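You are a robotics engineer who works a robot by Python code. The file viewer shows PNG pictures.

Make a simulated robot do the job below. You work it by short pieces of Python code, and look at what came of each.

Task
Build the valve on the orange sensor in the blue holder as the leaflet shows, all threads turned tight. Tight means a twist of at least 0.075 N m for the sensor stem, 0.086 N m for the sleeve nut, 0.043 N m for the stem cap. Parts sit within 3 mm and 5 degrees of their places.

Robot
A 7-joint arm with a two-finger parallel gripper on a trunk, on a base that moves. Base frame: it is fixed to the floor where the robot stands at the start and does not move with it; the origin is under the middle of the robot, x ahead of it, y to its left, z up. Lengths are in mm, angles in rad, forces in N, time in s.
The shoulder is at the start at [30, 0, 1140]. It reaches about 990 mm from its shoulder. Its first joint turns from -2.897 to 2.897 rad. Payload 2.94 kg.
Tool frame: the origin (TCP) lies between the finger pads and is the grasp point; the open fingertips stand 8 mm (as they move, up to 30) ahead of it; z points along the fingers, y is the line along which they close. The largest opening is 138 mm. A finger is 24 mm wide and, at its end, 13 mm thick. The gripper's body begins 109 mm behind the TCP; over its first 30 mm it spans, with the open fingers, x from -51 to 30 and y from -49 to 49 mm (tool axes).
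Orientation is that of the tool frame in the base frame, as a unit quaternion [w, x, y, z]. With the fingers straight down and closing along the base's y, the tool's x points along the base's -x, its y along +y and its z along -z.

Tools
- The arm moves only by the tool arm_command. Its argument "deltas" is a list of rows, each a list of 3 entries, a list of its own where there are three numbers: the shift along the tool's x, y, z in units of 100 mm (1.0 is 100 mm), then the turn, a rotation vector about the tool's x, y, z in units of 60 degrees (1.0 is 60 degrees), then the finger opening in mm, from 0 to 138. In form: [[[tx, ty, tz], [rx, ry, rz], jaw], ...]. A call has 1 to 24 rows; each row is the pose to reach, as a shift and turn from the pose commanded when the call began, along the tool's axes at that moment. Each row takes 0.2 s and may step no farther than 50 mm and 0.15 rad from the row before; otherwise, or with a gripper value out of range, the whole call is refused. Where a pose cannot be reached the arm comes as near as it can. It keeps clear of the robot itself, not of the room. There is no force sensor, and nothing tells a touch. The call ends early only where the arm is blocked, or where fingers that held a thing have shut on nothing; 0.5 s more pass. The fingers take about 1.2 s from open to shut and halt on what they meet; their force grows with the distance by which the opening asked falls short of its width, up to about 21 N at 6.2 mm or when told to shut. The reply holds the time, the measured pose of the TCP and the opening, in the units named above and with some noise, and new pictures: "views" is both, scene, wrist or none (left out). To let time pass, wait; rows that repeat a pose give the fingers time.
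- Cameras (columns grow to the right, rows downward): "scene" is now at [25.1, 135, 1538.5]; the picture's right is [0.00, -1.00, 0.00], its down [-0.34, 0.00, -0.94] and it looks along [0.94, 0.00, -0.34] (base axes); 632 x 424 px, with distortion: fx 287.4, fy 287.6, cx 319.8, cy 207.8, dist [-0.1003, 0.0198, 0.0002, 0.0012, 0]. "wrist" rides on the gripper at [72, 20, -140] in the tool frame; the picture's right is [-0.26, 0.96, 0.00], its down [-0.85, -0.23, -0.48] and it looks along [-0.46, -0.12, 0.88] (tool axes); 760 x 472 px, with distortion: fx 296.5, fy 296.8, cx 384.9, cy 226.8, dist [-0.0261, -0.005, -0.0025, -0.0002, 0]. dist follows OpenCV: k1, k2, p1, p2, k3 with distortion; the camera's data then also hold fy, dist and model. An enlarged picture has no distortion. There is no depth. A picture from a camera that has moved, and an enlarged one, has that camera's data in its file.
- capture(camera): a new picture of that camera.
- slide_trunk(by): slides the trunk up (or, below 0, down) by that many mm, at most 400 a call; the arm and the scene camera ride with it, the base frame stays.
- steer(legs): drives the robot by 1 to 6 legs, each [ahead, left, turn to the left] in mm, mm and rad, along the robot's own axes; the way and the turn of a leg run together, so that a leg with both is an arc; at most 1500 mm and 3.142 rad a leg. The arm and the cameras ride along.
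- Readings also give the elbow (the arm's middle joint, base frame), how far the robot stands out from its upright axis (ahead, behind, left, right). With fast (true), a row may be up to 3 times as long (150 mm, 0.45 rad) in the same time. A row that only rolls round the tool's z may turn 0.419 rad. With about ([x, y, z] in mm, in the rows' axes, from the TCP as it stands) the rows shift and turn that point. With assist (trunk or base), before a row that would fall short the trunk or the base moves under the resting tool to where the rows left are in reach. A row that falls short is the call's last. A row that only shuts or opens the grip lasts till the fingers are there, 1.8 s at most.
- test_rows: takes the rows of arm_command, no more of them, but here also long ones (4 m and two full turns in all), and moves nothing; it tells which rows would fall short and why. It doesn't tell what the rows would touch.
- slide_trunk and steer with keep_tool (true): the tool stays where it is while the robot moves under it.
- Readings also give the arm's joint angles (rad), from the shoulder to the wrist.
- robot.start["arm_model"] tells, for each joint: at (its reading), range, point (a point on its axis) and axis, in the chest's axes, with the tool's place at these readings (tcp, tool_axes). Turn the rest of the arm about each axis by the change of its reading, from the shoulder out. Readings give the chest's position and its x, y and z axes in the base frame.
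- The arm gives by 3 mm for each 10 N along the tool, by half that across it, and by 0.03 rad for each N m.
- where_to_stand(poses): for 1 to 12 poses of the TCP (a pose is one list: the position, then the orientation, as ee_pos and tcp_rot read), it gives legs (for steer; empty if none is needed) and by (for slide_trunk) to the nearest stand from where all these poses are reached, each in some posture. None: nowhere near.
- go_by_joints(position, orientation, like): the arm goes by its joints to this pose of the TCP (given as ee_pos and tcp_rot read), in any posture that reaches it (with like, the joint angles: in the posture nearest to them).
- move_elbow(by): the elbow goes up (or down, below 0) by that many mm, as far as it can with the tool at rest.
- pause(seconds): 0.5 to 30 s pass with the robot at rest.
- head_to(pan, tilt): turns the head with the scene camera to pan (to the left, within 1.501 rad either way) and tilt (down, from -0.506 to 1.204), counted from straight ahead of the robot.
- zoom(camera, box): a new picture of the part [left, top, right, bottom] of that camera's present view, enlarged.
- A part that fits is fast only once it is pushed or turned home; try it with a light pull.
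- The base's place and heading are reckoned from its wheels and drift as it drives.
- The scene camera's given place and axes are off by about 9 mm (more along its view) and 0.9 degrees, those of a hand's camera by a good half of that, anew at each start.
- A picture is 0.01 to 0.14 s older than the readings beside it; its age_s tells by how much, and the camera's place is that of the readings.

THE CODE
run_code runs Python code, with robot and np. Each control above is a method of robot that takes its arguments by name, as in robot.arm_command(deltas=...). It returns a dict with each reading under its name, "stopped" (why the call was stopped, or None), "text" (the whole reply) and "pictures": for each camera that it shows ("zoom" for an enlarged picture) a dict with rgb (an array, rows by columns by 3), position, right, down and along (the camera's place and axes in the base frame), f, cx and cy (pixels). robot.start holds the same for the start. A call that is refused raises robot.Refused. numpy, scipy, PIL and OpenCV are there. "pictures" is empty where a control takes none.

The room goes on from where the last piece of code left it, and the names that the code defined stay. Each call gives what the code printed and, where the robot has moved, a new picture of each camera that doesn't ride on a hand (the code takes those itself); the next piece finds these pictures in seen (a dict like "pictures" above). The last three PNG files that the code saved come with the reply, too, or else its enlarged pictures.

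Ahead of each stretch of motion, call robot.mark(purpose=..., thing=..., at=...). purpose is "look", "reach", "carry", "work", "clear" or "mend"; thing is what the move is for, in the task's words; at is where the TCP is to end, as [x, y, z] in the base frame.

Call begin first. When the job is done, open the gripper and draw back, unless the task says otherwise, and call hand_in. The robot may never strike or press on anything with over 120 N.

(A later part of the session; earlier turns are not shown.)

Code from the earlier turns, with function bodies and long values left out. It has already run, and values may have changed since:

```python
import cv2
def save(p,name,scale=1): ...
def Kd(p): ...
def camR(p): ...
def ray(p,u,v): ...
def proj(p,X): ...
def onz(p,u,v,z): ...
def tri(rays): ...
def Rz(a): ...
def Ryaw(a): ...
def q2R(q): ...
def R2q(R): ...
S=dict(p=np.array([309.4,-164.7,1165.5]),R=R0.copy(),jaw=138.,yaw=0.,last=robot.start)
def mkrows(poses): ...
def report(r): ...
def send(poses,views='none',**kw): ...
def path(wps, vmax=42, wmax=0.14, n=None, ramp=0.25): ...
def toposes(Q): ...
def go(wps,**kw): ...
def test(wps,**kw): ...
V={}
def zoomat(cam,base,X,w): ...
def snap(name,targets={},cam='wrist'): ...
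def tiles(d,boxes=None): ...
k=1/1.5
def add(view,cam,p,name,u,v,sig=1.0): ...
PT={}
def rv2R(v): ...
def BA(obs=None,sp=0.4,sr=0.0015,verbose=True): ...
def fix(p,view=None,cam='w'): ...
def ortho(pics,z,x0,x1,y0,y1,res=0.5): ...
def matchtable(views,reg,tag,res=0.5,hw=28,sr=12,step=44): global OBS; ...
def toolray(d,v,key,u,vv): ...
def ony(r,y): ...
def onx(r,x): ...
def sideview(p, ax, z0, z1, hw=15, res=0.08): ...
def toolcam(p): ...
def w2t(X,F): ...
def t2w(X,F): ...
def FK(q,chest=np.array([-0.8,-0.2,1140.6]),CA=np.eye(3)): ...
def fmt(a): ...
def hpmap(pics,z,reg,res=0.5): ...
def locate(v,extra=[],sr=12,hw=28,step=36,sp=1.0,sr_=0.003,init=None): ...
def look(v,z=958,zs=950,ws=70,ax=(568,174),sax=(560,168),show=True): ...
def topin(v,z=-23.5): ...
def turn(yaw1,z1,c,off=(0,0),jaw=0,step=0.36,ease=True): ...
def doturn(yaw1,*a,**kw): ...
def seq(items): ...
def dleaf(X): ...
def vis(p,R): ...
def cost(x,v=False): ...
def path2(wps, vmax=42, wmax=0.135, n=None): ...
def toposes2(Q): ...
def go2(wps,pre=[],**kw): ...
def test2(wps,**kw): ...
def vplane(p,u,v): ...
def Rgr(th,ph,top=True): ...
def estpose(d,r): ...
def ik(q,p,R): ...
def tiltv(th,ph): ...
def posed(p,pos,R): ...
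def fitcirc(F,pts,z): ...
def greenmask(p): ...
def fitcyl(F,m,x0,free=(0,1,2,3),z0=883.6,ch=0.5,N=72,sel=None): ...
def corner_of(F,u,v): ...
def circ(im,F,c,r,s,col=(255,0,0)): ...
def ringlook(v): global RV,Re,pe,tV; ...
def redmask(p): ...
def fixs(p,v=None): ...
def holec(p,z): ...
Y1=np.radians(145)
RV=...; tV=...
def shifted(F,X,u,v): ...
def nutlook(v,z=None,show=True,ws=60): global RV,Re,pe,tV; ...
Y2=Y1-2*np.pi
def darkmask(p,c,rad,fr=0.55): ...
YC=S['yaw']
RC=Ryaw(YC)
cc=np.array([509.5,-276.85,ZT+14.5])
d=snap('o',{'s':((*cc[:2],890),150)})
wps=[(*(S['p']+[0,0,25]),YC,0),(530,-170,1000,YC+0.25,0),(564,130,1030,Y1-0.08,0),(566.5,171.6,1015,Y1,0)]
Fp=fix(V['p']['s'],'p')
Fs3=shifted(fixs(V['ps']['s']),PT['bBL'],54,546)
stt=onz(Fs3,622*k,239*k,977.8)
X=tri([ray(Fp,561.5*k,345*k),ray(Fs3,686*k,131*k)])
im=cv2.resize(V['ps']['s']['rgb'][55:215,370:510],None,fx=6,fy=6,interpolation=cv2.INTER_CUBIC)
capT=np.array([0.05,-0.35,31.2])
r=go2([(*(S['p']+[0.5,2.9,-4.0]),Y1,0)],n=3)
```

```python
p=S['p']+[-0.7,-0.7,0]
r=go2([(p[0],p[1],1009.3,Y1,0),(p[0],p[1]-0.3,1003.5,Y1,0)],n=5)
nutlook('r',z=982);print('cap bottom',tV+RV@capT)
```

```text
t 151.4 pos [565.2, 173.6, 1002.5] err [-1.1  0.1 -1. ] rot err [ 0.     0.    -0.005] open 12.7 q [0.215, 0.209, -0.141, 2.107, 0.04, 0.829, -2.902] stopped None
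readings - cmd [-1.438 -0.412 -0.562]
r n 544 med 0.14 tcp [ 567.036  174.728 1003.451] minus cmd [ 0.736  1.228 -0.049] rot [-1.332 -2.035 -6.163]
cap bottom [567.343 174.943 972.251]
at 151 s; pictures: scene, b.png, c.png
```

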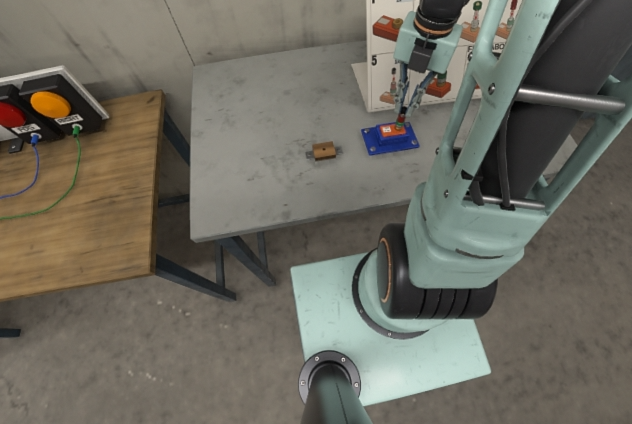

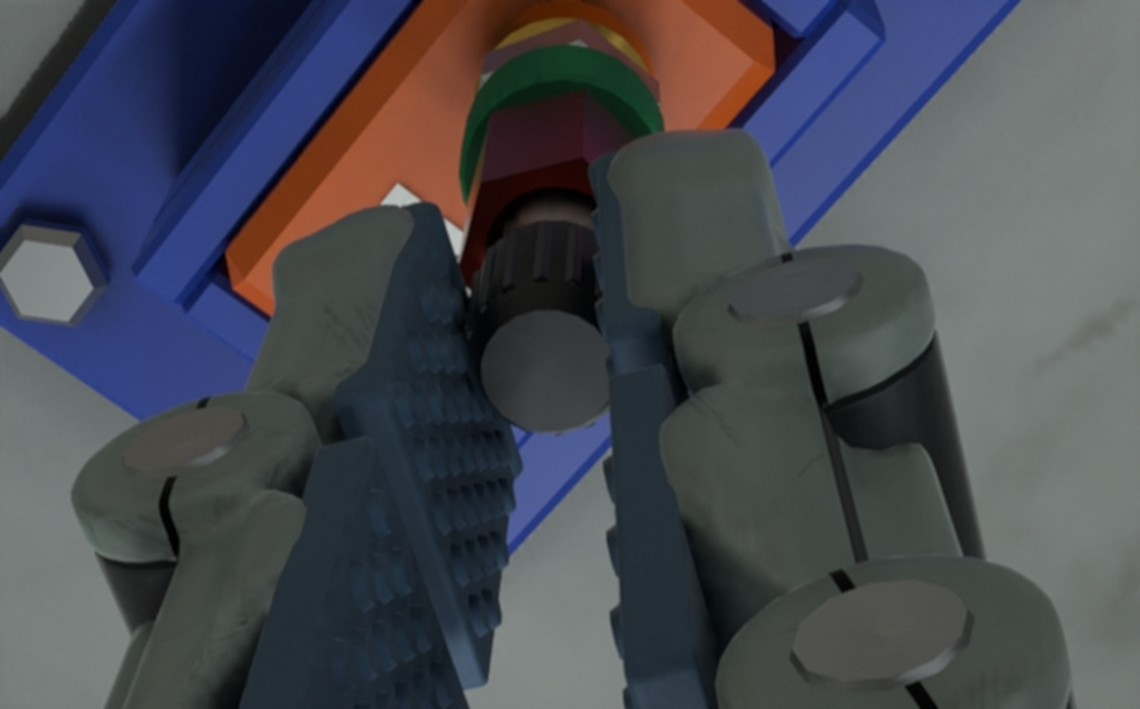

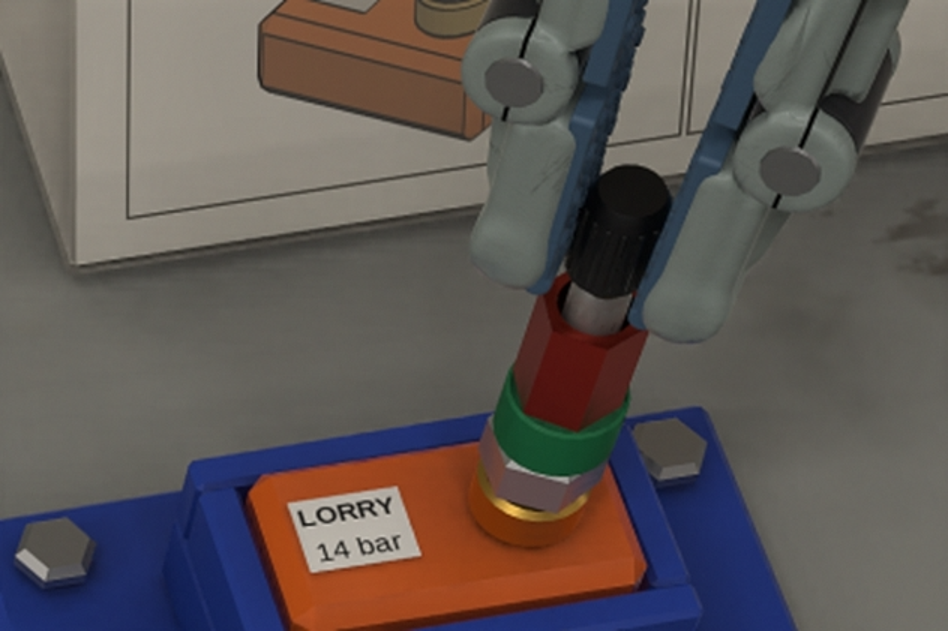

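```python
r=go2([(566.2,172.7,1000.7,Y1,0)],n=3)
nutlook('s',z=980);print('cap bottom',tV+RV@capT)
```

```text
t 152.3 pos [566.1, 173.5, 1002.5] err [-0.1  0.8  1.8] rot err [ 0.     0.    -0.005] open 12.7 q [0.216, 0.215, -0.14, 2.105, 0.04, 0.824, -2.902] stopped None
readings - cmd [0.379 0.512 0.999]
s n 553 med 0.15 tcp [ 567.399  174.424 1001.558] minus cmd [1.199 1.724 0.858] rot [-0.949 -2.373 -6.375]
cap bottom [567.716 174.651 970.358]
at 152 s; pictures: scene, b.png, c.png
```

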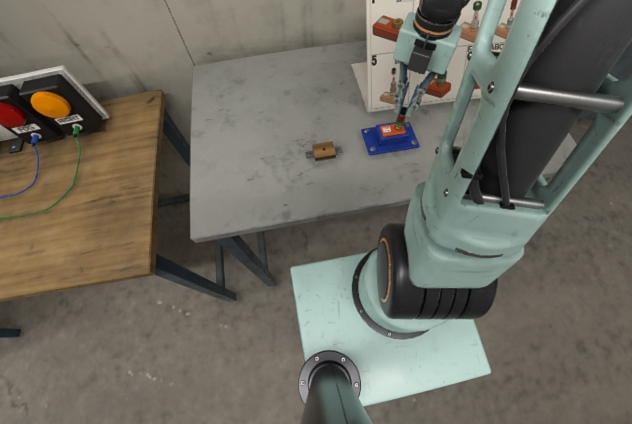

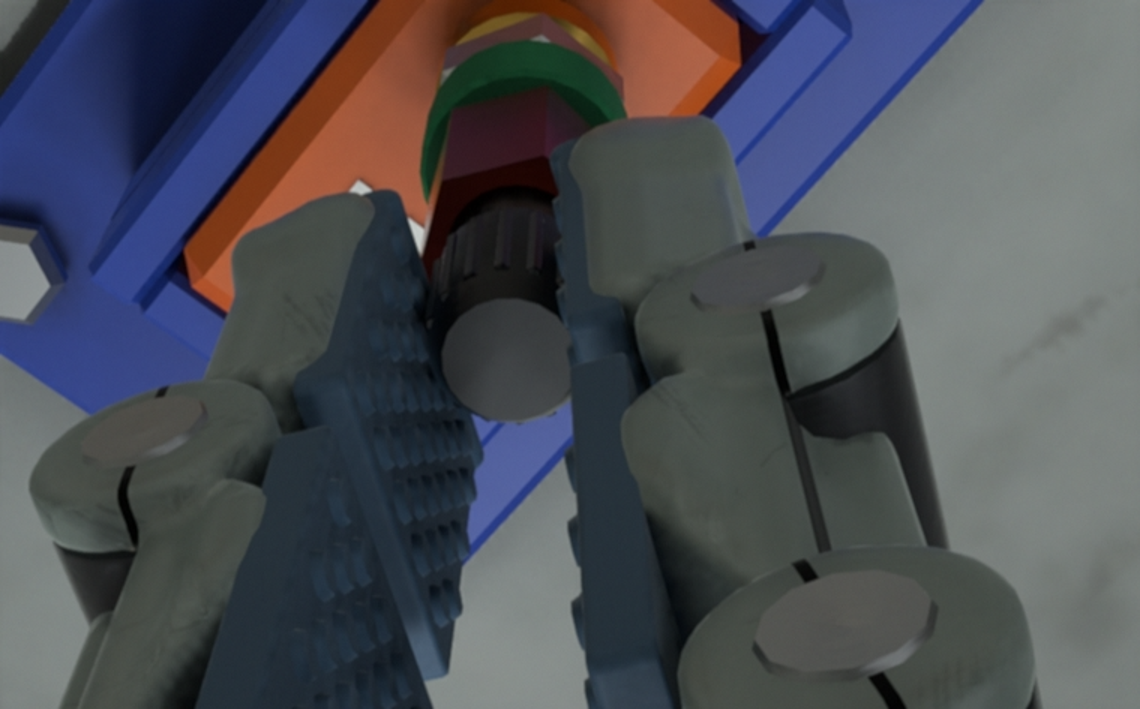

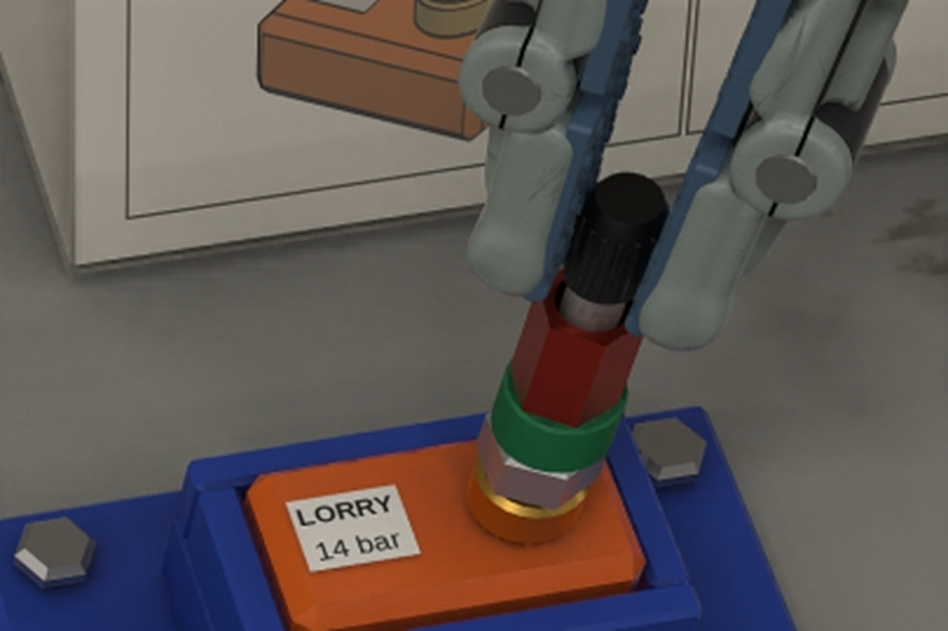

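```python
robot.mark(purpose='work',thing='stem cap',at=[566.2,172.3,998])
CC=(566.2,172.3)
r=seq([('to',(566.2,172.5,999.9)),('turn',Y2,999.0,CC,0)])
nutlook('t',z=980,show=False);save(np.clip(V['t']['s']['rgb']*1.7,0,255).astype(np.uint8),'b.png',1.5);print('cap bottom',tV+RV@capT)
```

```text
t 156.3 pos [565.7, 171.8, 1000.9] err [-0.5 -0.5  1.9] rot err [ 0.004 -0.007 -0.005] open 12.7 q [-0.733, 0.569, -1.337, 2.11, 0.681, 0.998, 2.789] stopped None
readings - cmd [-0.35  -0.423  1.92 ]
t n 523 med 0.15 tcp [ 566.914  173.726 1000.752] minus cmd [0.714 1.426 1.752] rot [ 2.364 -6.212 14.121]
cap bottom [567.345 174.062 969.555]
at 156 s; pictures: scene, b.png
```

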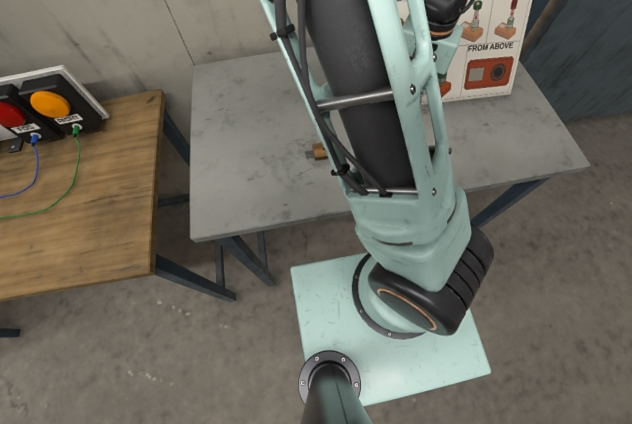

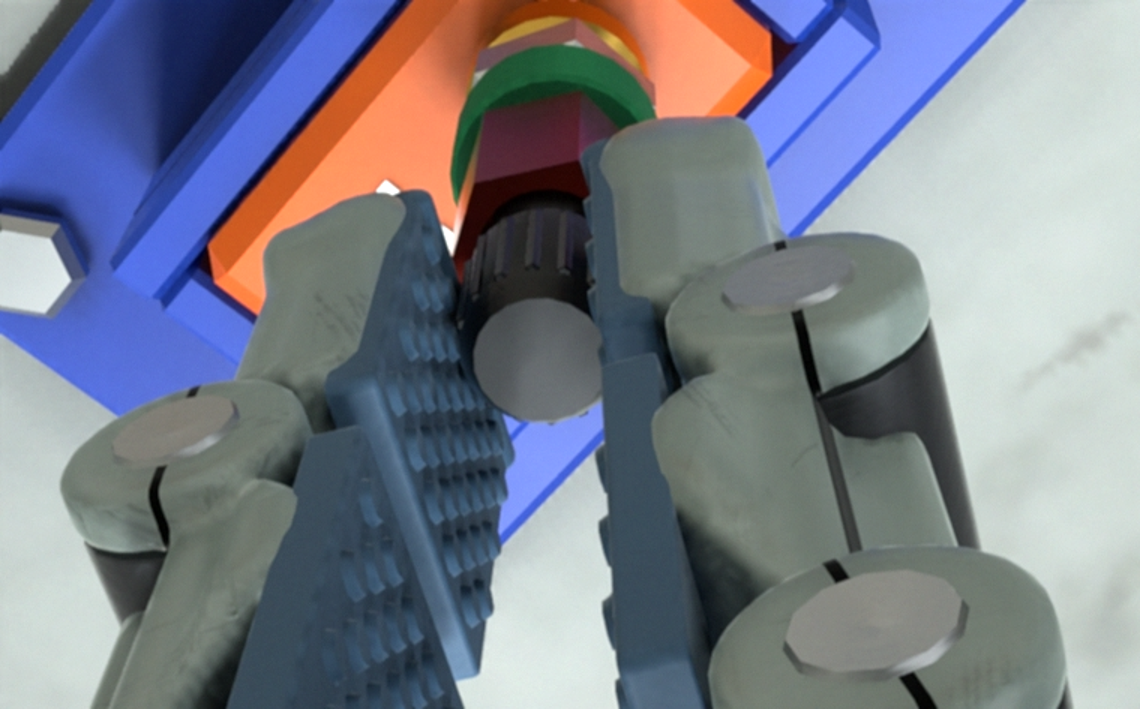

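```python
BOX=[310,150,430,225]
def capshot(): return robot.zoom(camera='wrist',box=BOX)['pictures']['zoom']
def pair(a,b,name='a.png'):
    u,v=proj(toolcam(a),[0,-0.3,22])[0].astype(int)
    f=lambda p:cv2.resize(p['rgb'][max(v-150,0):v+110,u-110:u+110],None,fx=3,fy=3,interpolation=cv2.INTER_CUBIC)
    save((np.clip(np.hstack([f(a),f(b)])/255.*1.6,0,1)**0.7*255).astype(np.uint8),name)
def stroke(tag,z):
    global c0,c1
    r=seq([('jaw',26),('turn',Y1,z,CC,26),('jaw',0)])
    if r['stopped'] or not 11.5<r['opening']<13.6: return
    c0=capshot();sc=snap(tag+'0s',{'s':((562,170,965),60)},cam='scene');save(sc['s'],'c.png',1.5)
    r=seq([('turn',Y2,z-1.1,CC,0)]);c1=capshot();pair(c0,c1)
    nutlook(tag,z=980,show=False)
stroke('u',1000.6)
```

```text
t 161.0 pos [564.3, 171.6, 1000.8] err [-1.9 -0.7  0.2] rot err [-0.003 -0.001  0.002] open 12.7 q [0.22, 0.211, -0.14, 2.112, 0.04, 0.82, -2.911] stopped None
t 164.8 pos [565.2, 172.4, 999.1] err [-1.   0.1 -0.4] rot err [-0.004 -0.005  0.002] open 12.7 q [-0.728, 0.557, -1.316, 2.112, 0.661, 0.983, 2.806] stopped None
readings - cmd [-0.604  0.451 -0.119]
u n 535 med 0.16 tcp [566.728 173.797 999.929] minus cmd [0.528 1.497 0.429] rot [-3.69  -5.537  8.017]
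at 165 s; pictures: scene, c.png, a.png
```

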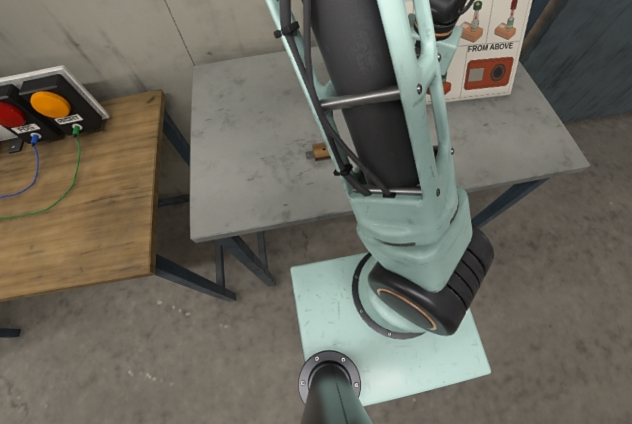

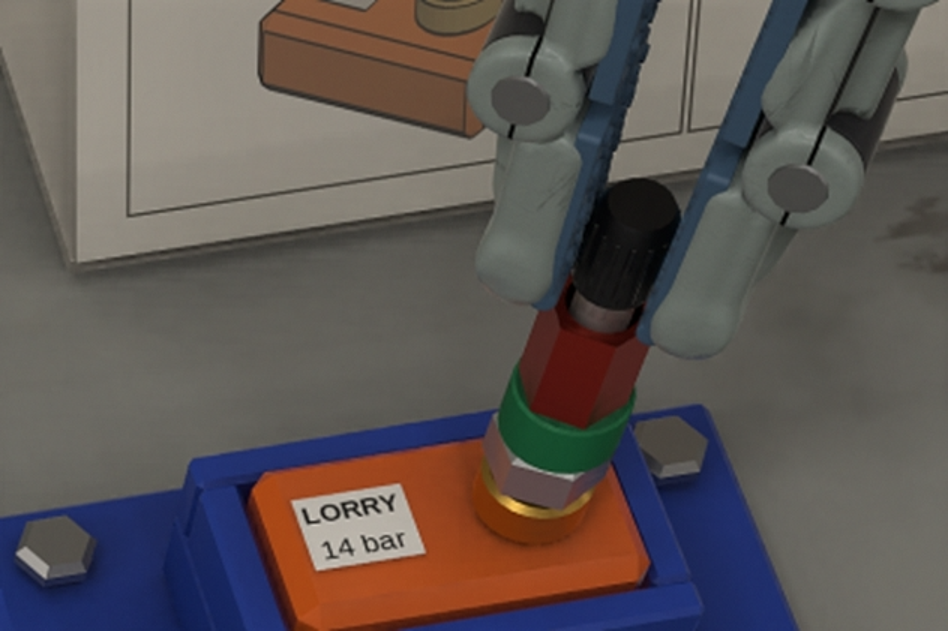

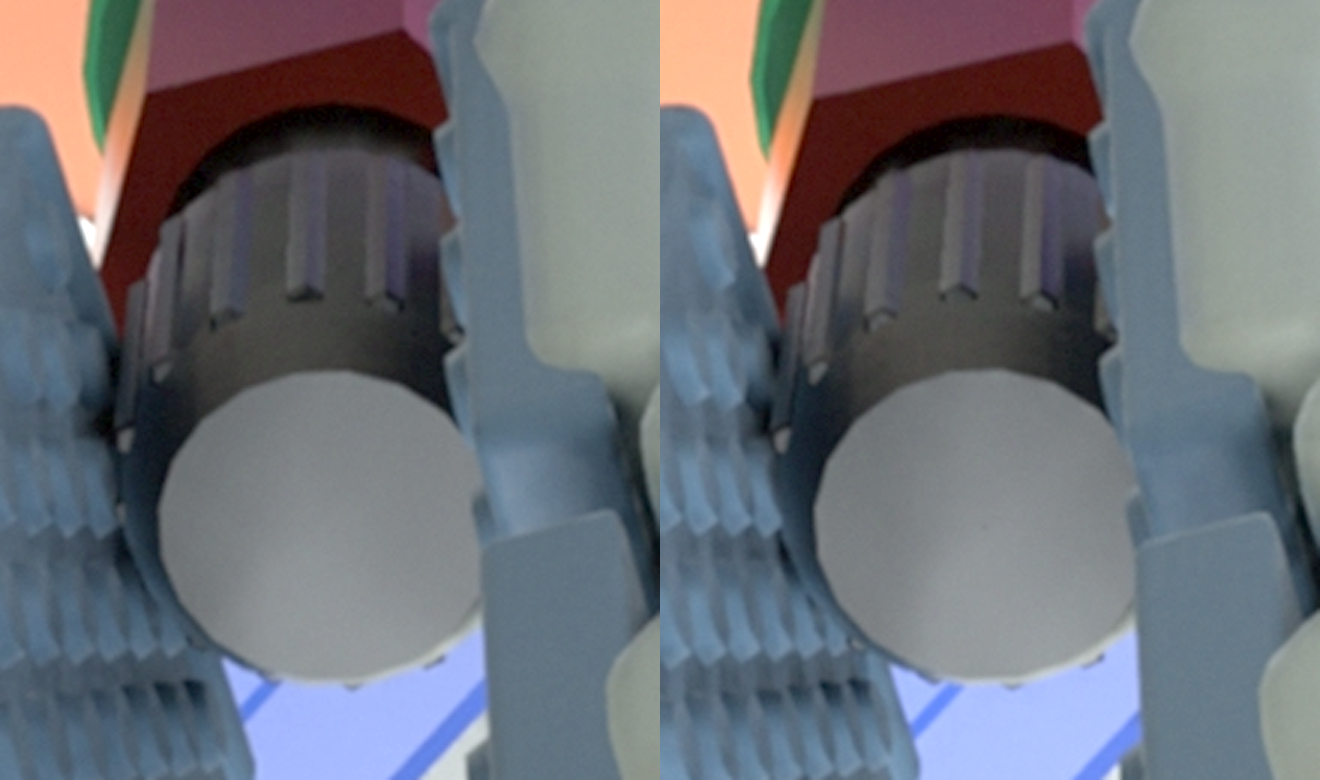

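```python
CC=(566.4,172.6)
stroke('v',999.8)
```

```text
t 169.5 pos [567.3, 172.5, 1000.1] err [ 0.9 -0.1  0.3] rot err [-0.001  0.004  0.003] open 12.7 q [0.234, 0.218, -0.12, 2.105, 0.031, 0.822, -2.904] stopped None
t 173.3 pos [567.2, 172.9, 999.6] err [0.8 0.3 0.9] rot err [ 0.003  0.001 -0.003] open 11.9 q [-0.712, 0.552, -1.297, 2.107, 0.651, 0.984, 2.819] stopped None
readings - cmd [ 0.365  0.223 -0.038]
v n 534 med 0.17 tcp [567.451 174.199 998.828] minus cmd [1.051 1.599 0.128] rot [ 0.984 -0.718  7.462]
at 173 s; pictures: scene, c.png, a.png
```

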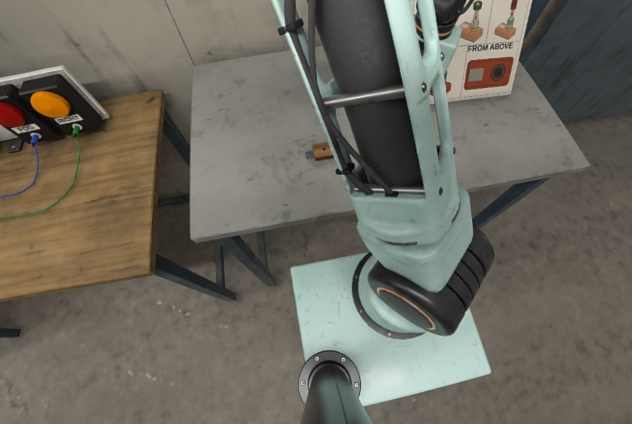

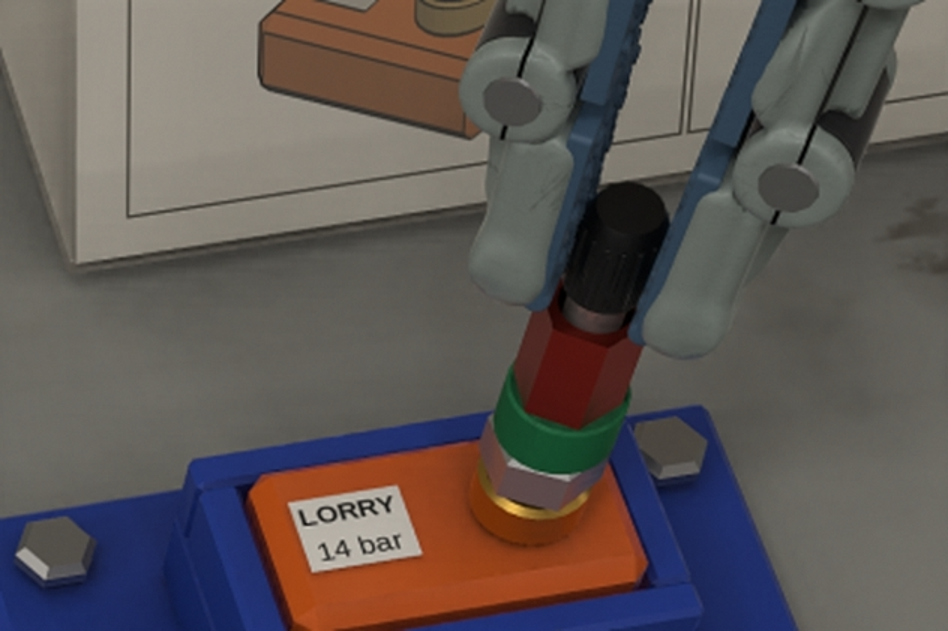

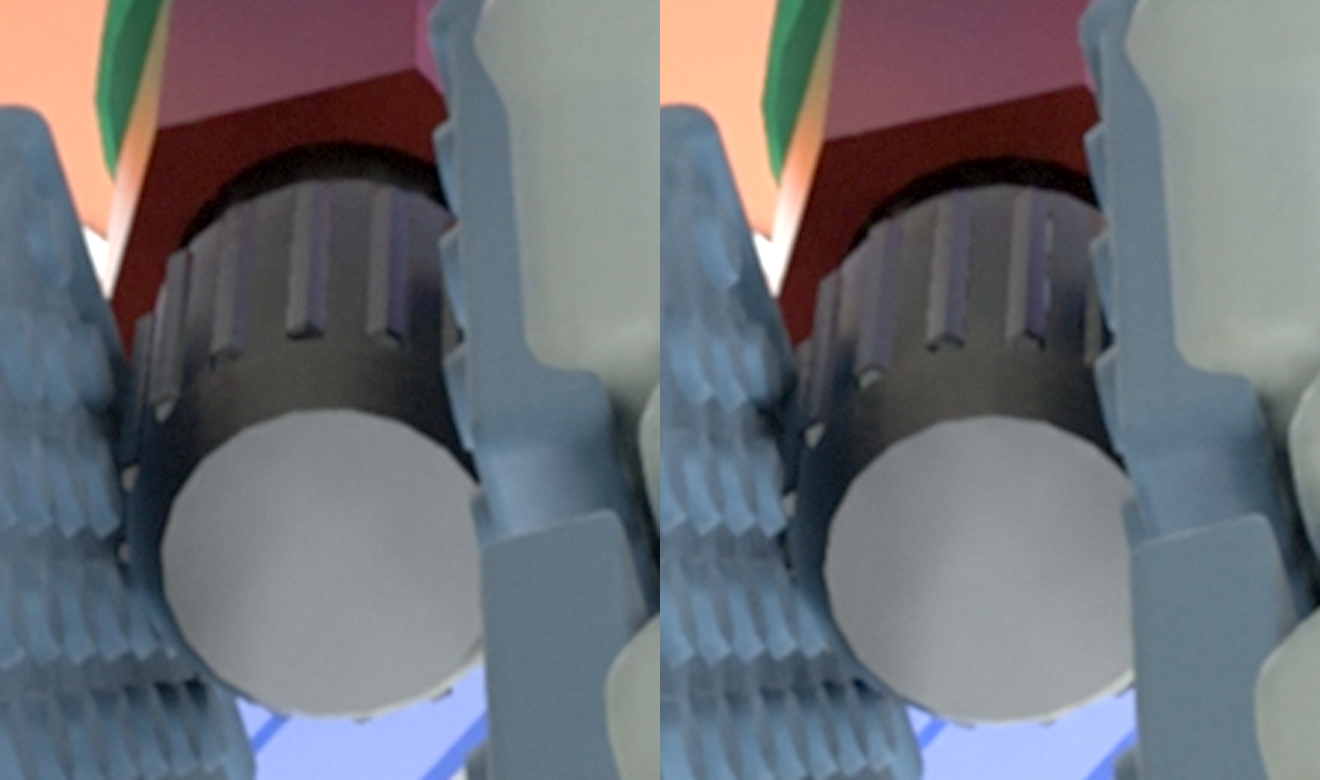

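```python
def ribphase(p,ztop=16.7):
    T=toolcam(p);g=cv2.GaussianBlur(p['rgb'].astype(np.float32).mean(-1),(0,0),0.8)
    samp=lambda X:cv2.remap(g,*[proj(T,X.reshape(-1,3))[:,i].reshape(X.shape[:2]).astype(np.float32) for i in (0,1)],cv2.INTER_LINEAR)
    a=np.radians(np.arange(-70,50,4.));best=None
    for cx in np.arange(-2.5,2,0.1):
        for cy in np.arange(-1.2,0.5,0.1):
            X=np.stack([np.c_[cx+r_*np.cos(a),cy+r_*np.sin(a),np.full(len(a),ztop)] for r_ in (4.75,5.15)]);s=samp(X);s=(s[0]-s[1]).mean()
            if best is None or s>best[0]:best=(s,cx,cy)
    _,cx,cy=best;a=np.radians(np.arange(-25,35,0.5))
    X=np.stack([np.c_[cx+6.4*np.cos(a),cy+6.4*np.sin(a),np.full(len(a),ztop+dz)] for dz in np.arange(6,12,0.5)]);pr=samp(X).mean(0)
    pr=pr-np.polyval(np.polyfit(a,pr,1),a);c=(pr*np.exp(1j*18*a)).mean()
    return np.degrees(np.angle(c))/18,abs(c),round(cx,1),round(cy,1)
print([ribphase(p) for p in (V['s']['s'],V['t']['s'],V['u']['s'],c0,c1)])
r=seq([('jaw',26),('turn',Y1,999.0,CC,26),('jaw',0)])
c0=capshot();sc=snap('w0s',{'s':((562,170,965),60)},cam='scene');save(sc['s'],'c.png',1.5)
if not r['stopped'] and 11<r['opening']<13.6:
    r=seq([('turn',Y1-np.radians(70),998.7,CC,0)]);c1=capshot();pair(c0,c1);print(ribphase(c0),ribphase(c1))
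```

```text
[(np.float64(-9.551241883335859), np.float64(1.516406363087845), np.float64(0.0), np.float64(-0.6)), (np.float64(8.735335082041155), np.float64(1.5744319686374837), np.float64(0.0), np.float64(-0.5)), (np.float64(7.794965080409322), np.float64(1.5097696472780378), np.float64(0.2), np.float64(-0.5)), (np.float64(7.480269260397585), np.float64(1.6313645369574683), np.float64(-1.1), np.float64(-0.6)), (np.float64(1.624311849118367), np.float64(1.8015291913174547), np.float64(-1.3), np.float64(-0.6))]
t 178.0 pos [567.5, 172.7, 1000.0] err [1.1 0.1 1. ] rot err [ 0.     0.    -0.003] open 11.9 q [0.237, 0.218, -0.119, 2.103, 0.035, 0.824, -2.901] stopped None
t 179.4 pos [566.8, 172.8, 999.9] err [0.4 0.2 1.2] rot err [ 0.001 -0.004  0.005] open 12.7 q [0.101, 0.22, -0.271, 2.11, 0.084, 0.817, -1.731] stopped None
(np.float64(0.563620508406098), np.float64(1.8342284397604502), np.float64(-1.2), np.float64(-0.5)) (np.float64(8.423394317707563), np.float64(0.2537287931212635), np.float64(1.4), np.float64(0.2))
at 179 s; pictures: scene, c.png, a.png
```

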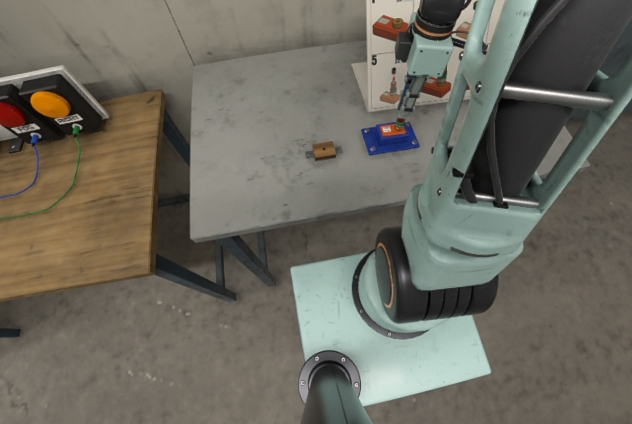

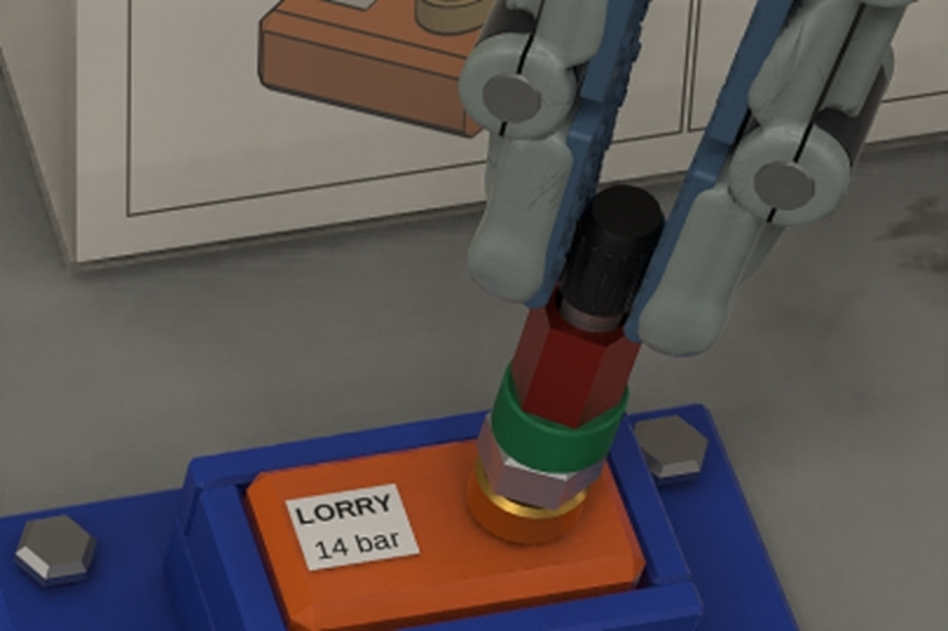

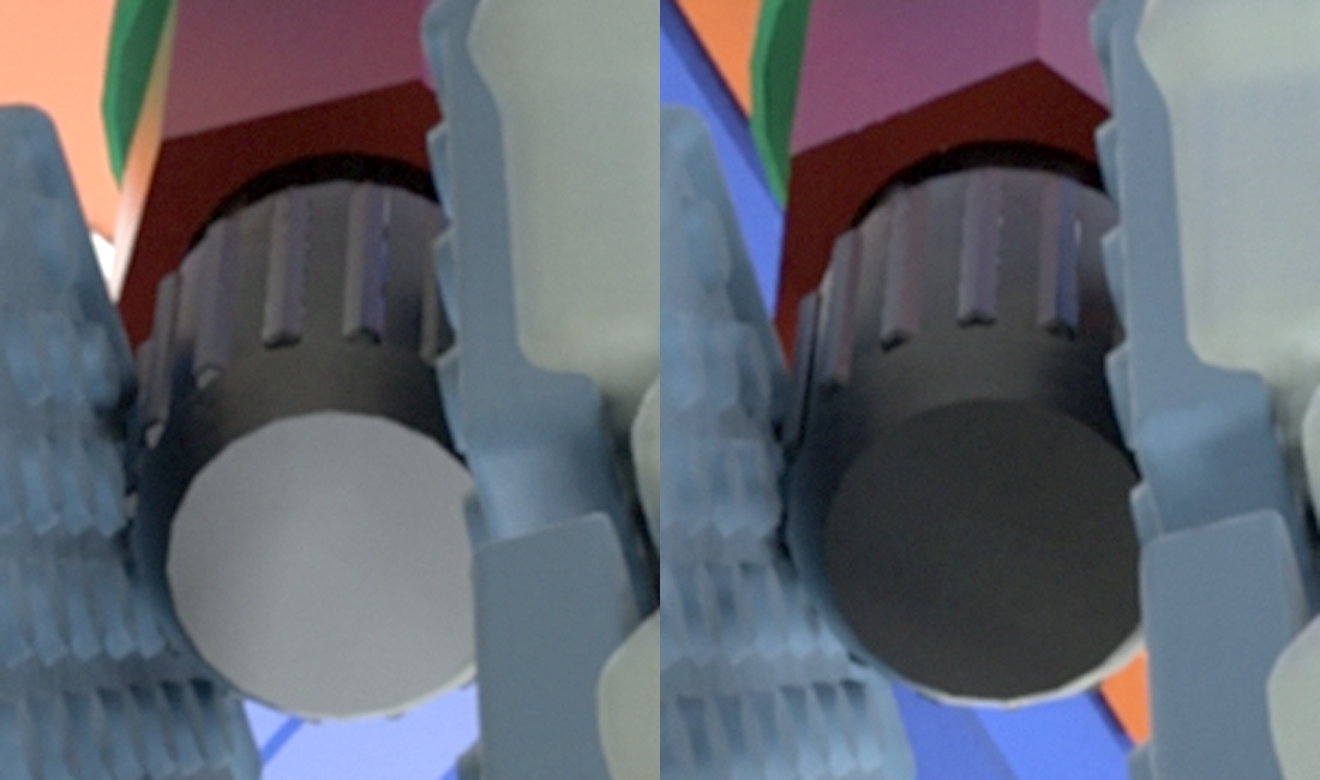

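```python
c0=c1
r=seq([('turn',Y1-np.radians(95),998.7,CC,0)]);c1=capshot();pair(c0,c1)
b=robot.capture(camera='scene')['pictures']['scene']
lf=V['A']['tiles'][3];save(np.clip(np.rot90(lf['rgb'],2)*1.5,0,255).astype(np.uint8),'b.png',1.5)
```

```text
t 180.4 pos [567.2, 172.8, 999.7] err [0.8 0.2 1. ] rot err [-0.001 -0.003 -0.004] open 12.6 q [0.049, 0.225, -0.328, 2.11, 0.099, 0.819, -1.302] stopped None
at 180 s; pictures: scene, a.png, b.png
```

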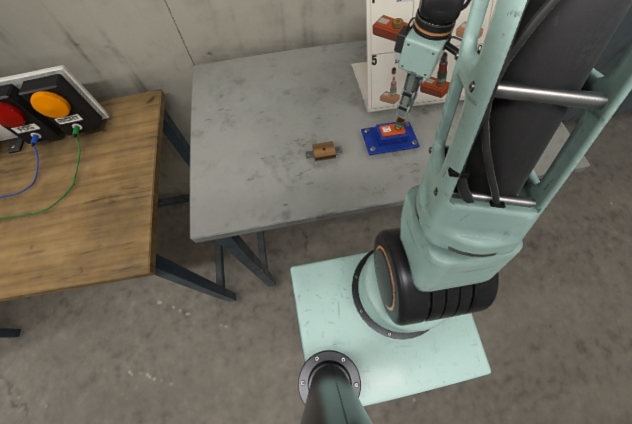

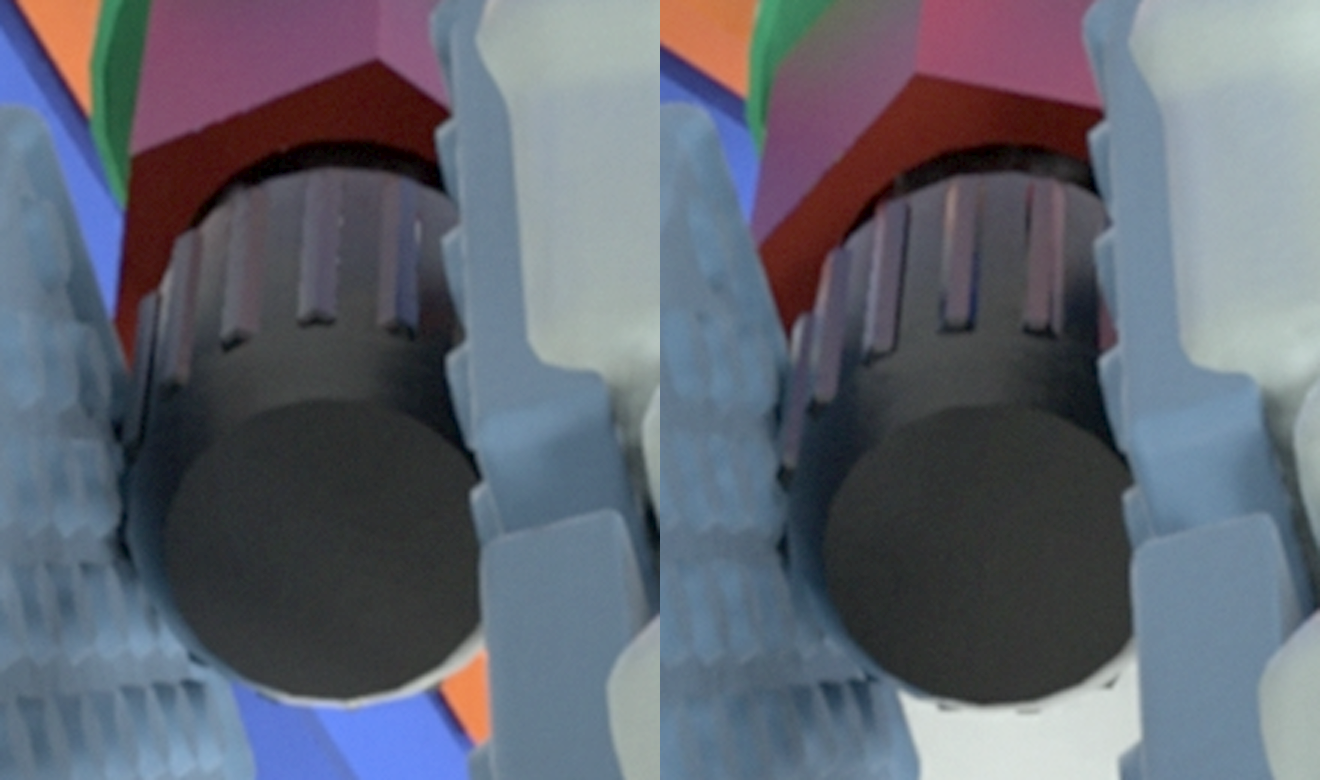

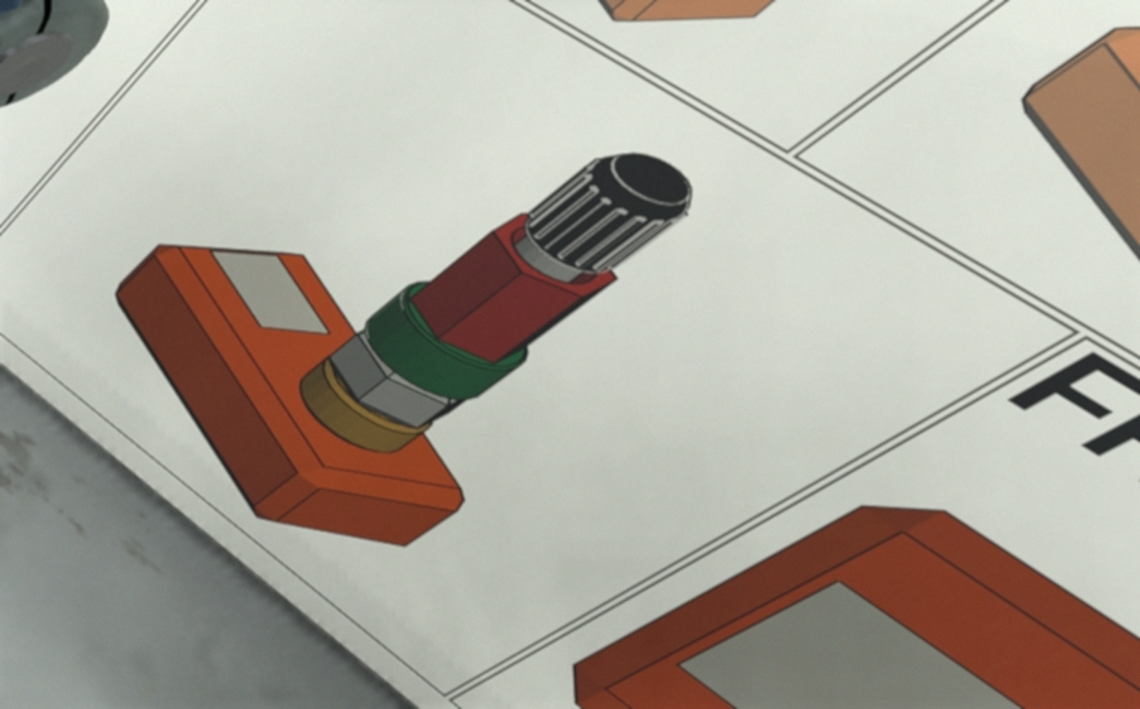

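```python
y=S['yaw']
robot.mark(purpose='clear',thing='stem cap',at=[515,90,1100])
S['jaw']=34
r=go2([(*CC,1035,y,34),(515,90,1100,y,50)],pre=[(S['p'].copy(),S['R'].copy(),34)],vmax=30)
sc=snap('end',{'s':((562,170,950),60),'w':((600,150,950),330)},cam='scene');save(sc['s'],'a.png',1.5)
d=snap('endw',{'s':((567,174,950),130)});tiles(d);save(d['s'],'b.png',1.5)
locate('endw',sp=3,sr_=0.008,sr=16)
save(np.clip(np.hstack([sideview(fix(d['s'],'endw'),(567.1,174.3),905,995,res=0.1),sideview(shifted(fixs(sc['s']),PT['bBL'],*(proj(fixs(sc['s']),PT['bBL'])[0]*1.5+np.array([54,546])-proj(fixs(V['ps']['s']),PT['bBL'])[0]*1.5)),(567.1,174.3),905,995,res=0.1)])*1.5,0,255).astype(np.uint8),'c.png')
```

```text
t 182.6 pos [514.4, 89.7, 1099.7] err [-0.6 -0.3 -0.3] rot err [ 0.003 -0.007 -0.004] open 49.9 q [0.178, 0.054, -0.436, 1.99, 0.031, 1.101, -1.494] stopped None
endw n 543 med 0.13 tcp [ 515.244   92.913 1099.27 ] minus cmd [ 0.244  2.913 -0.73 ] rot [ 0.19  -3.293 -4.06 ]
at 183 s; pictures: scene, a.png, b.png, c.png
```

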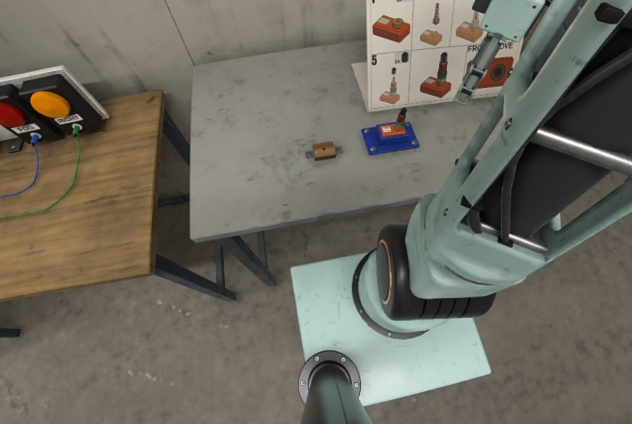

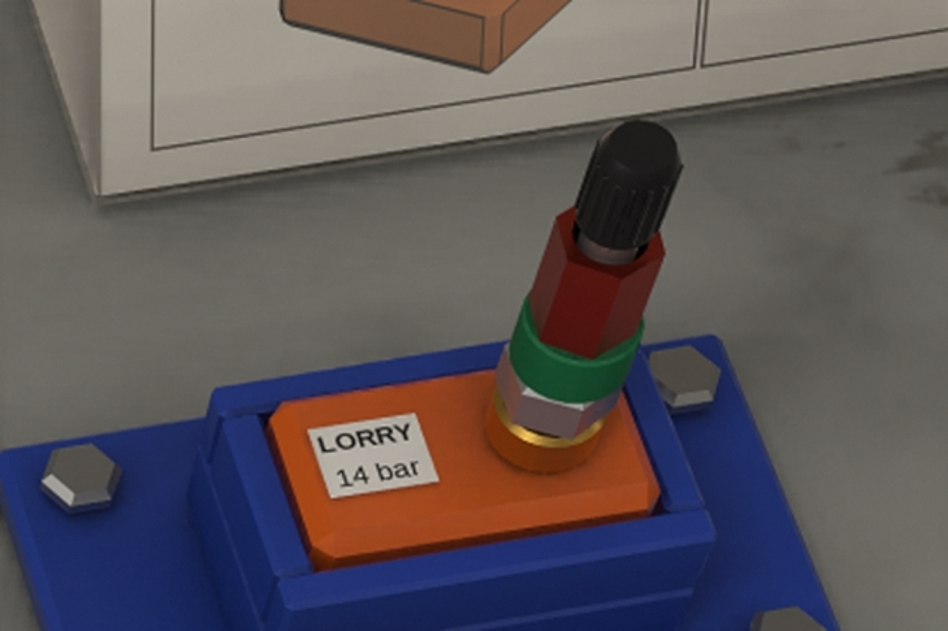

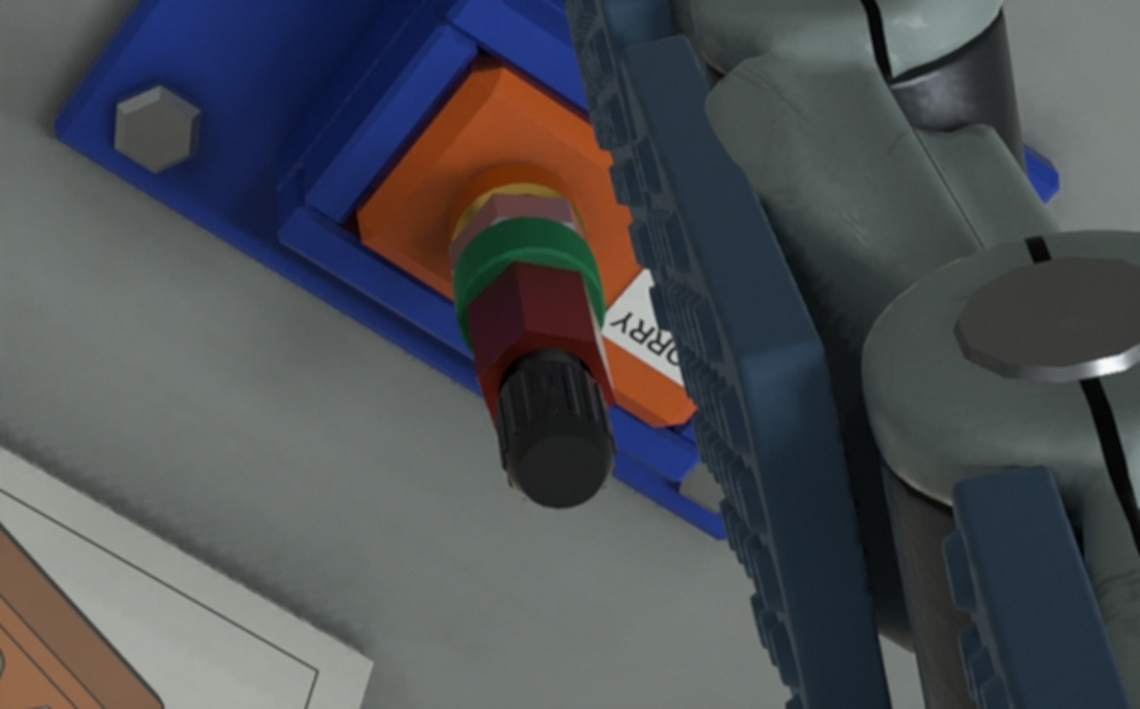

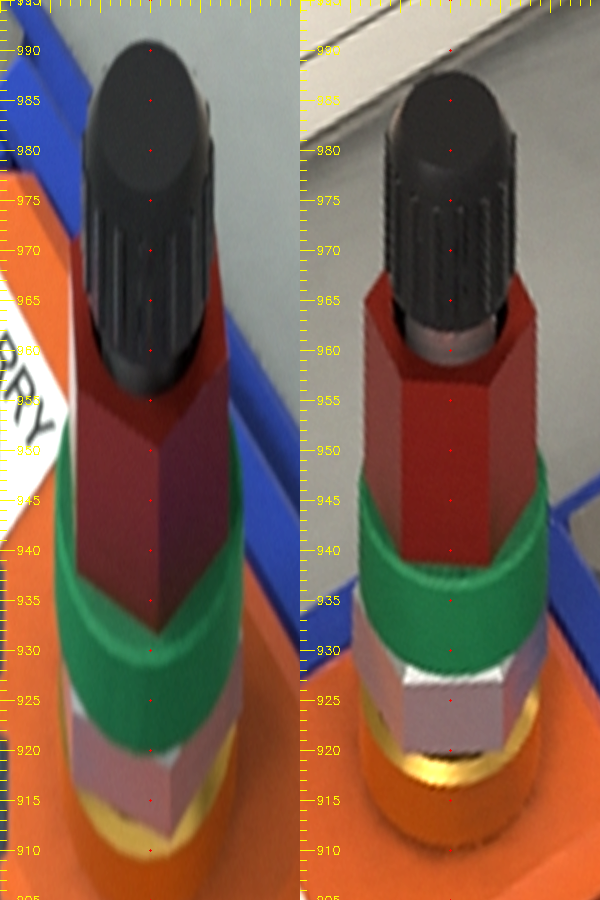

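Request:
hand_in()

```text
Handed in.
```

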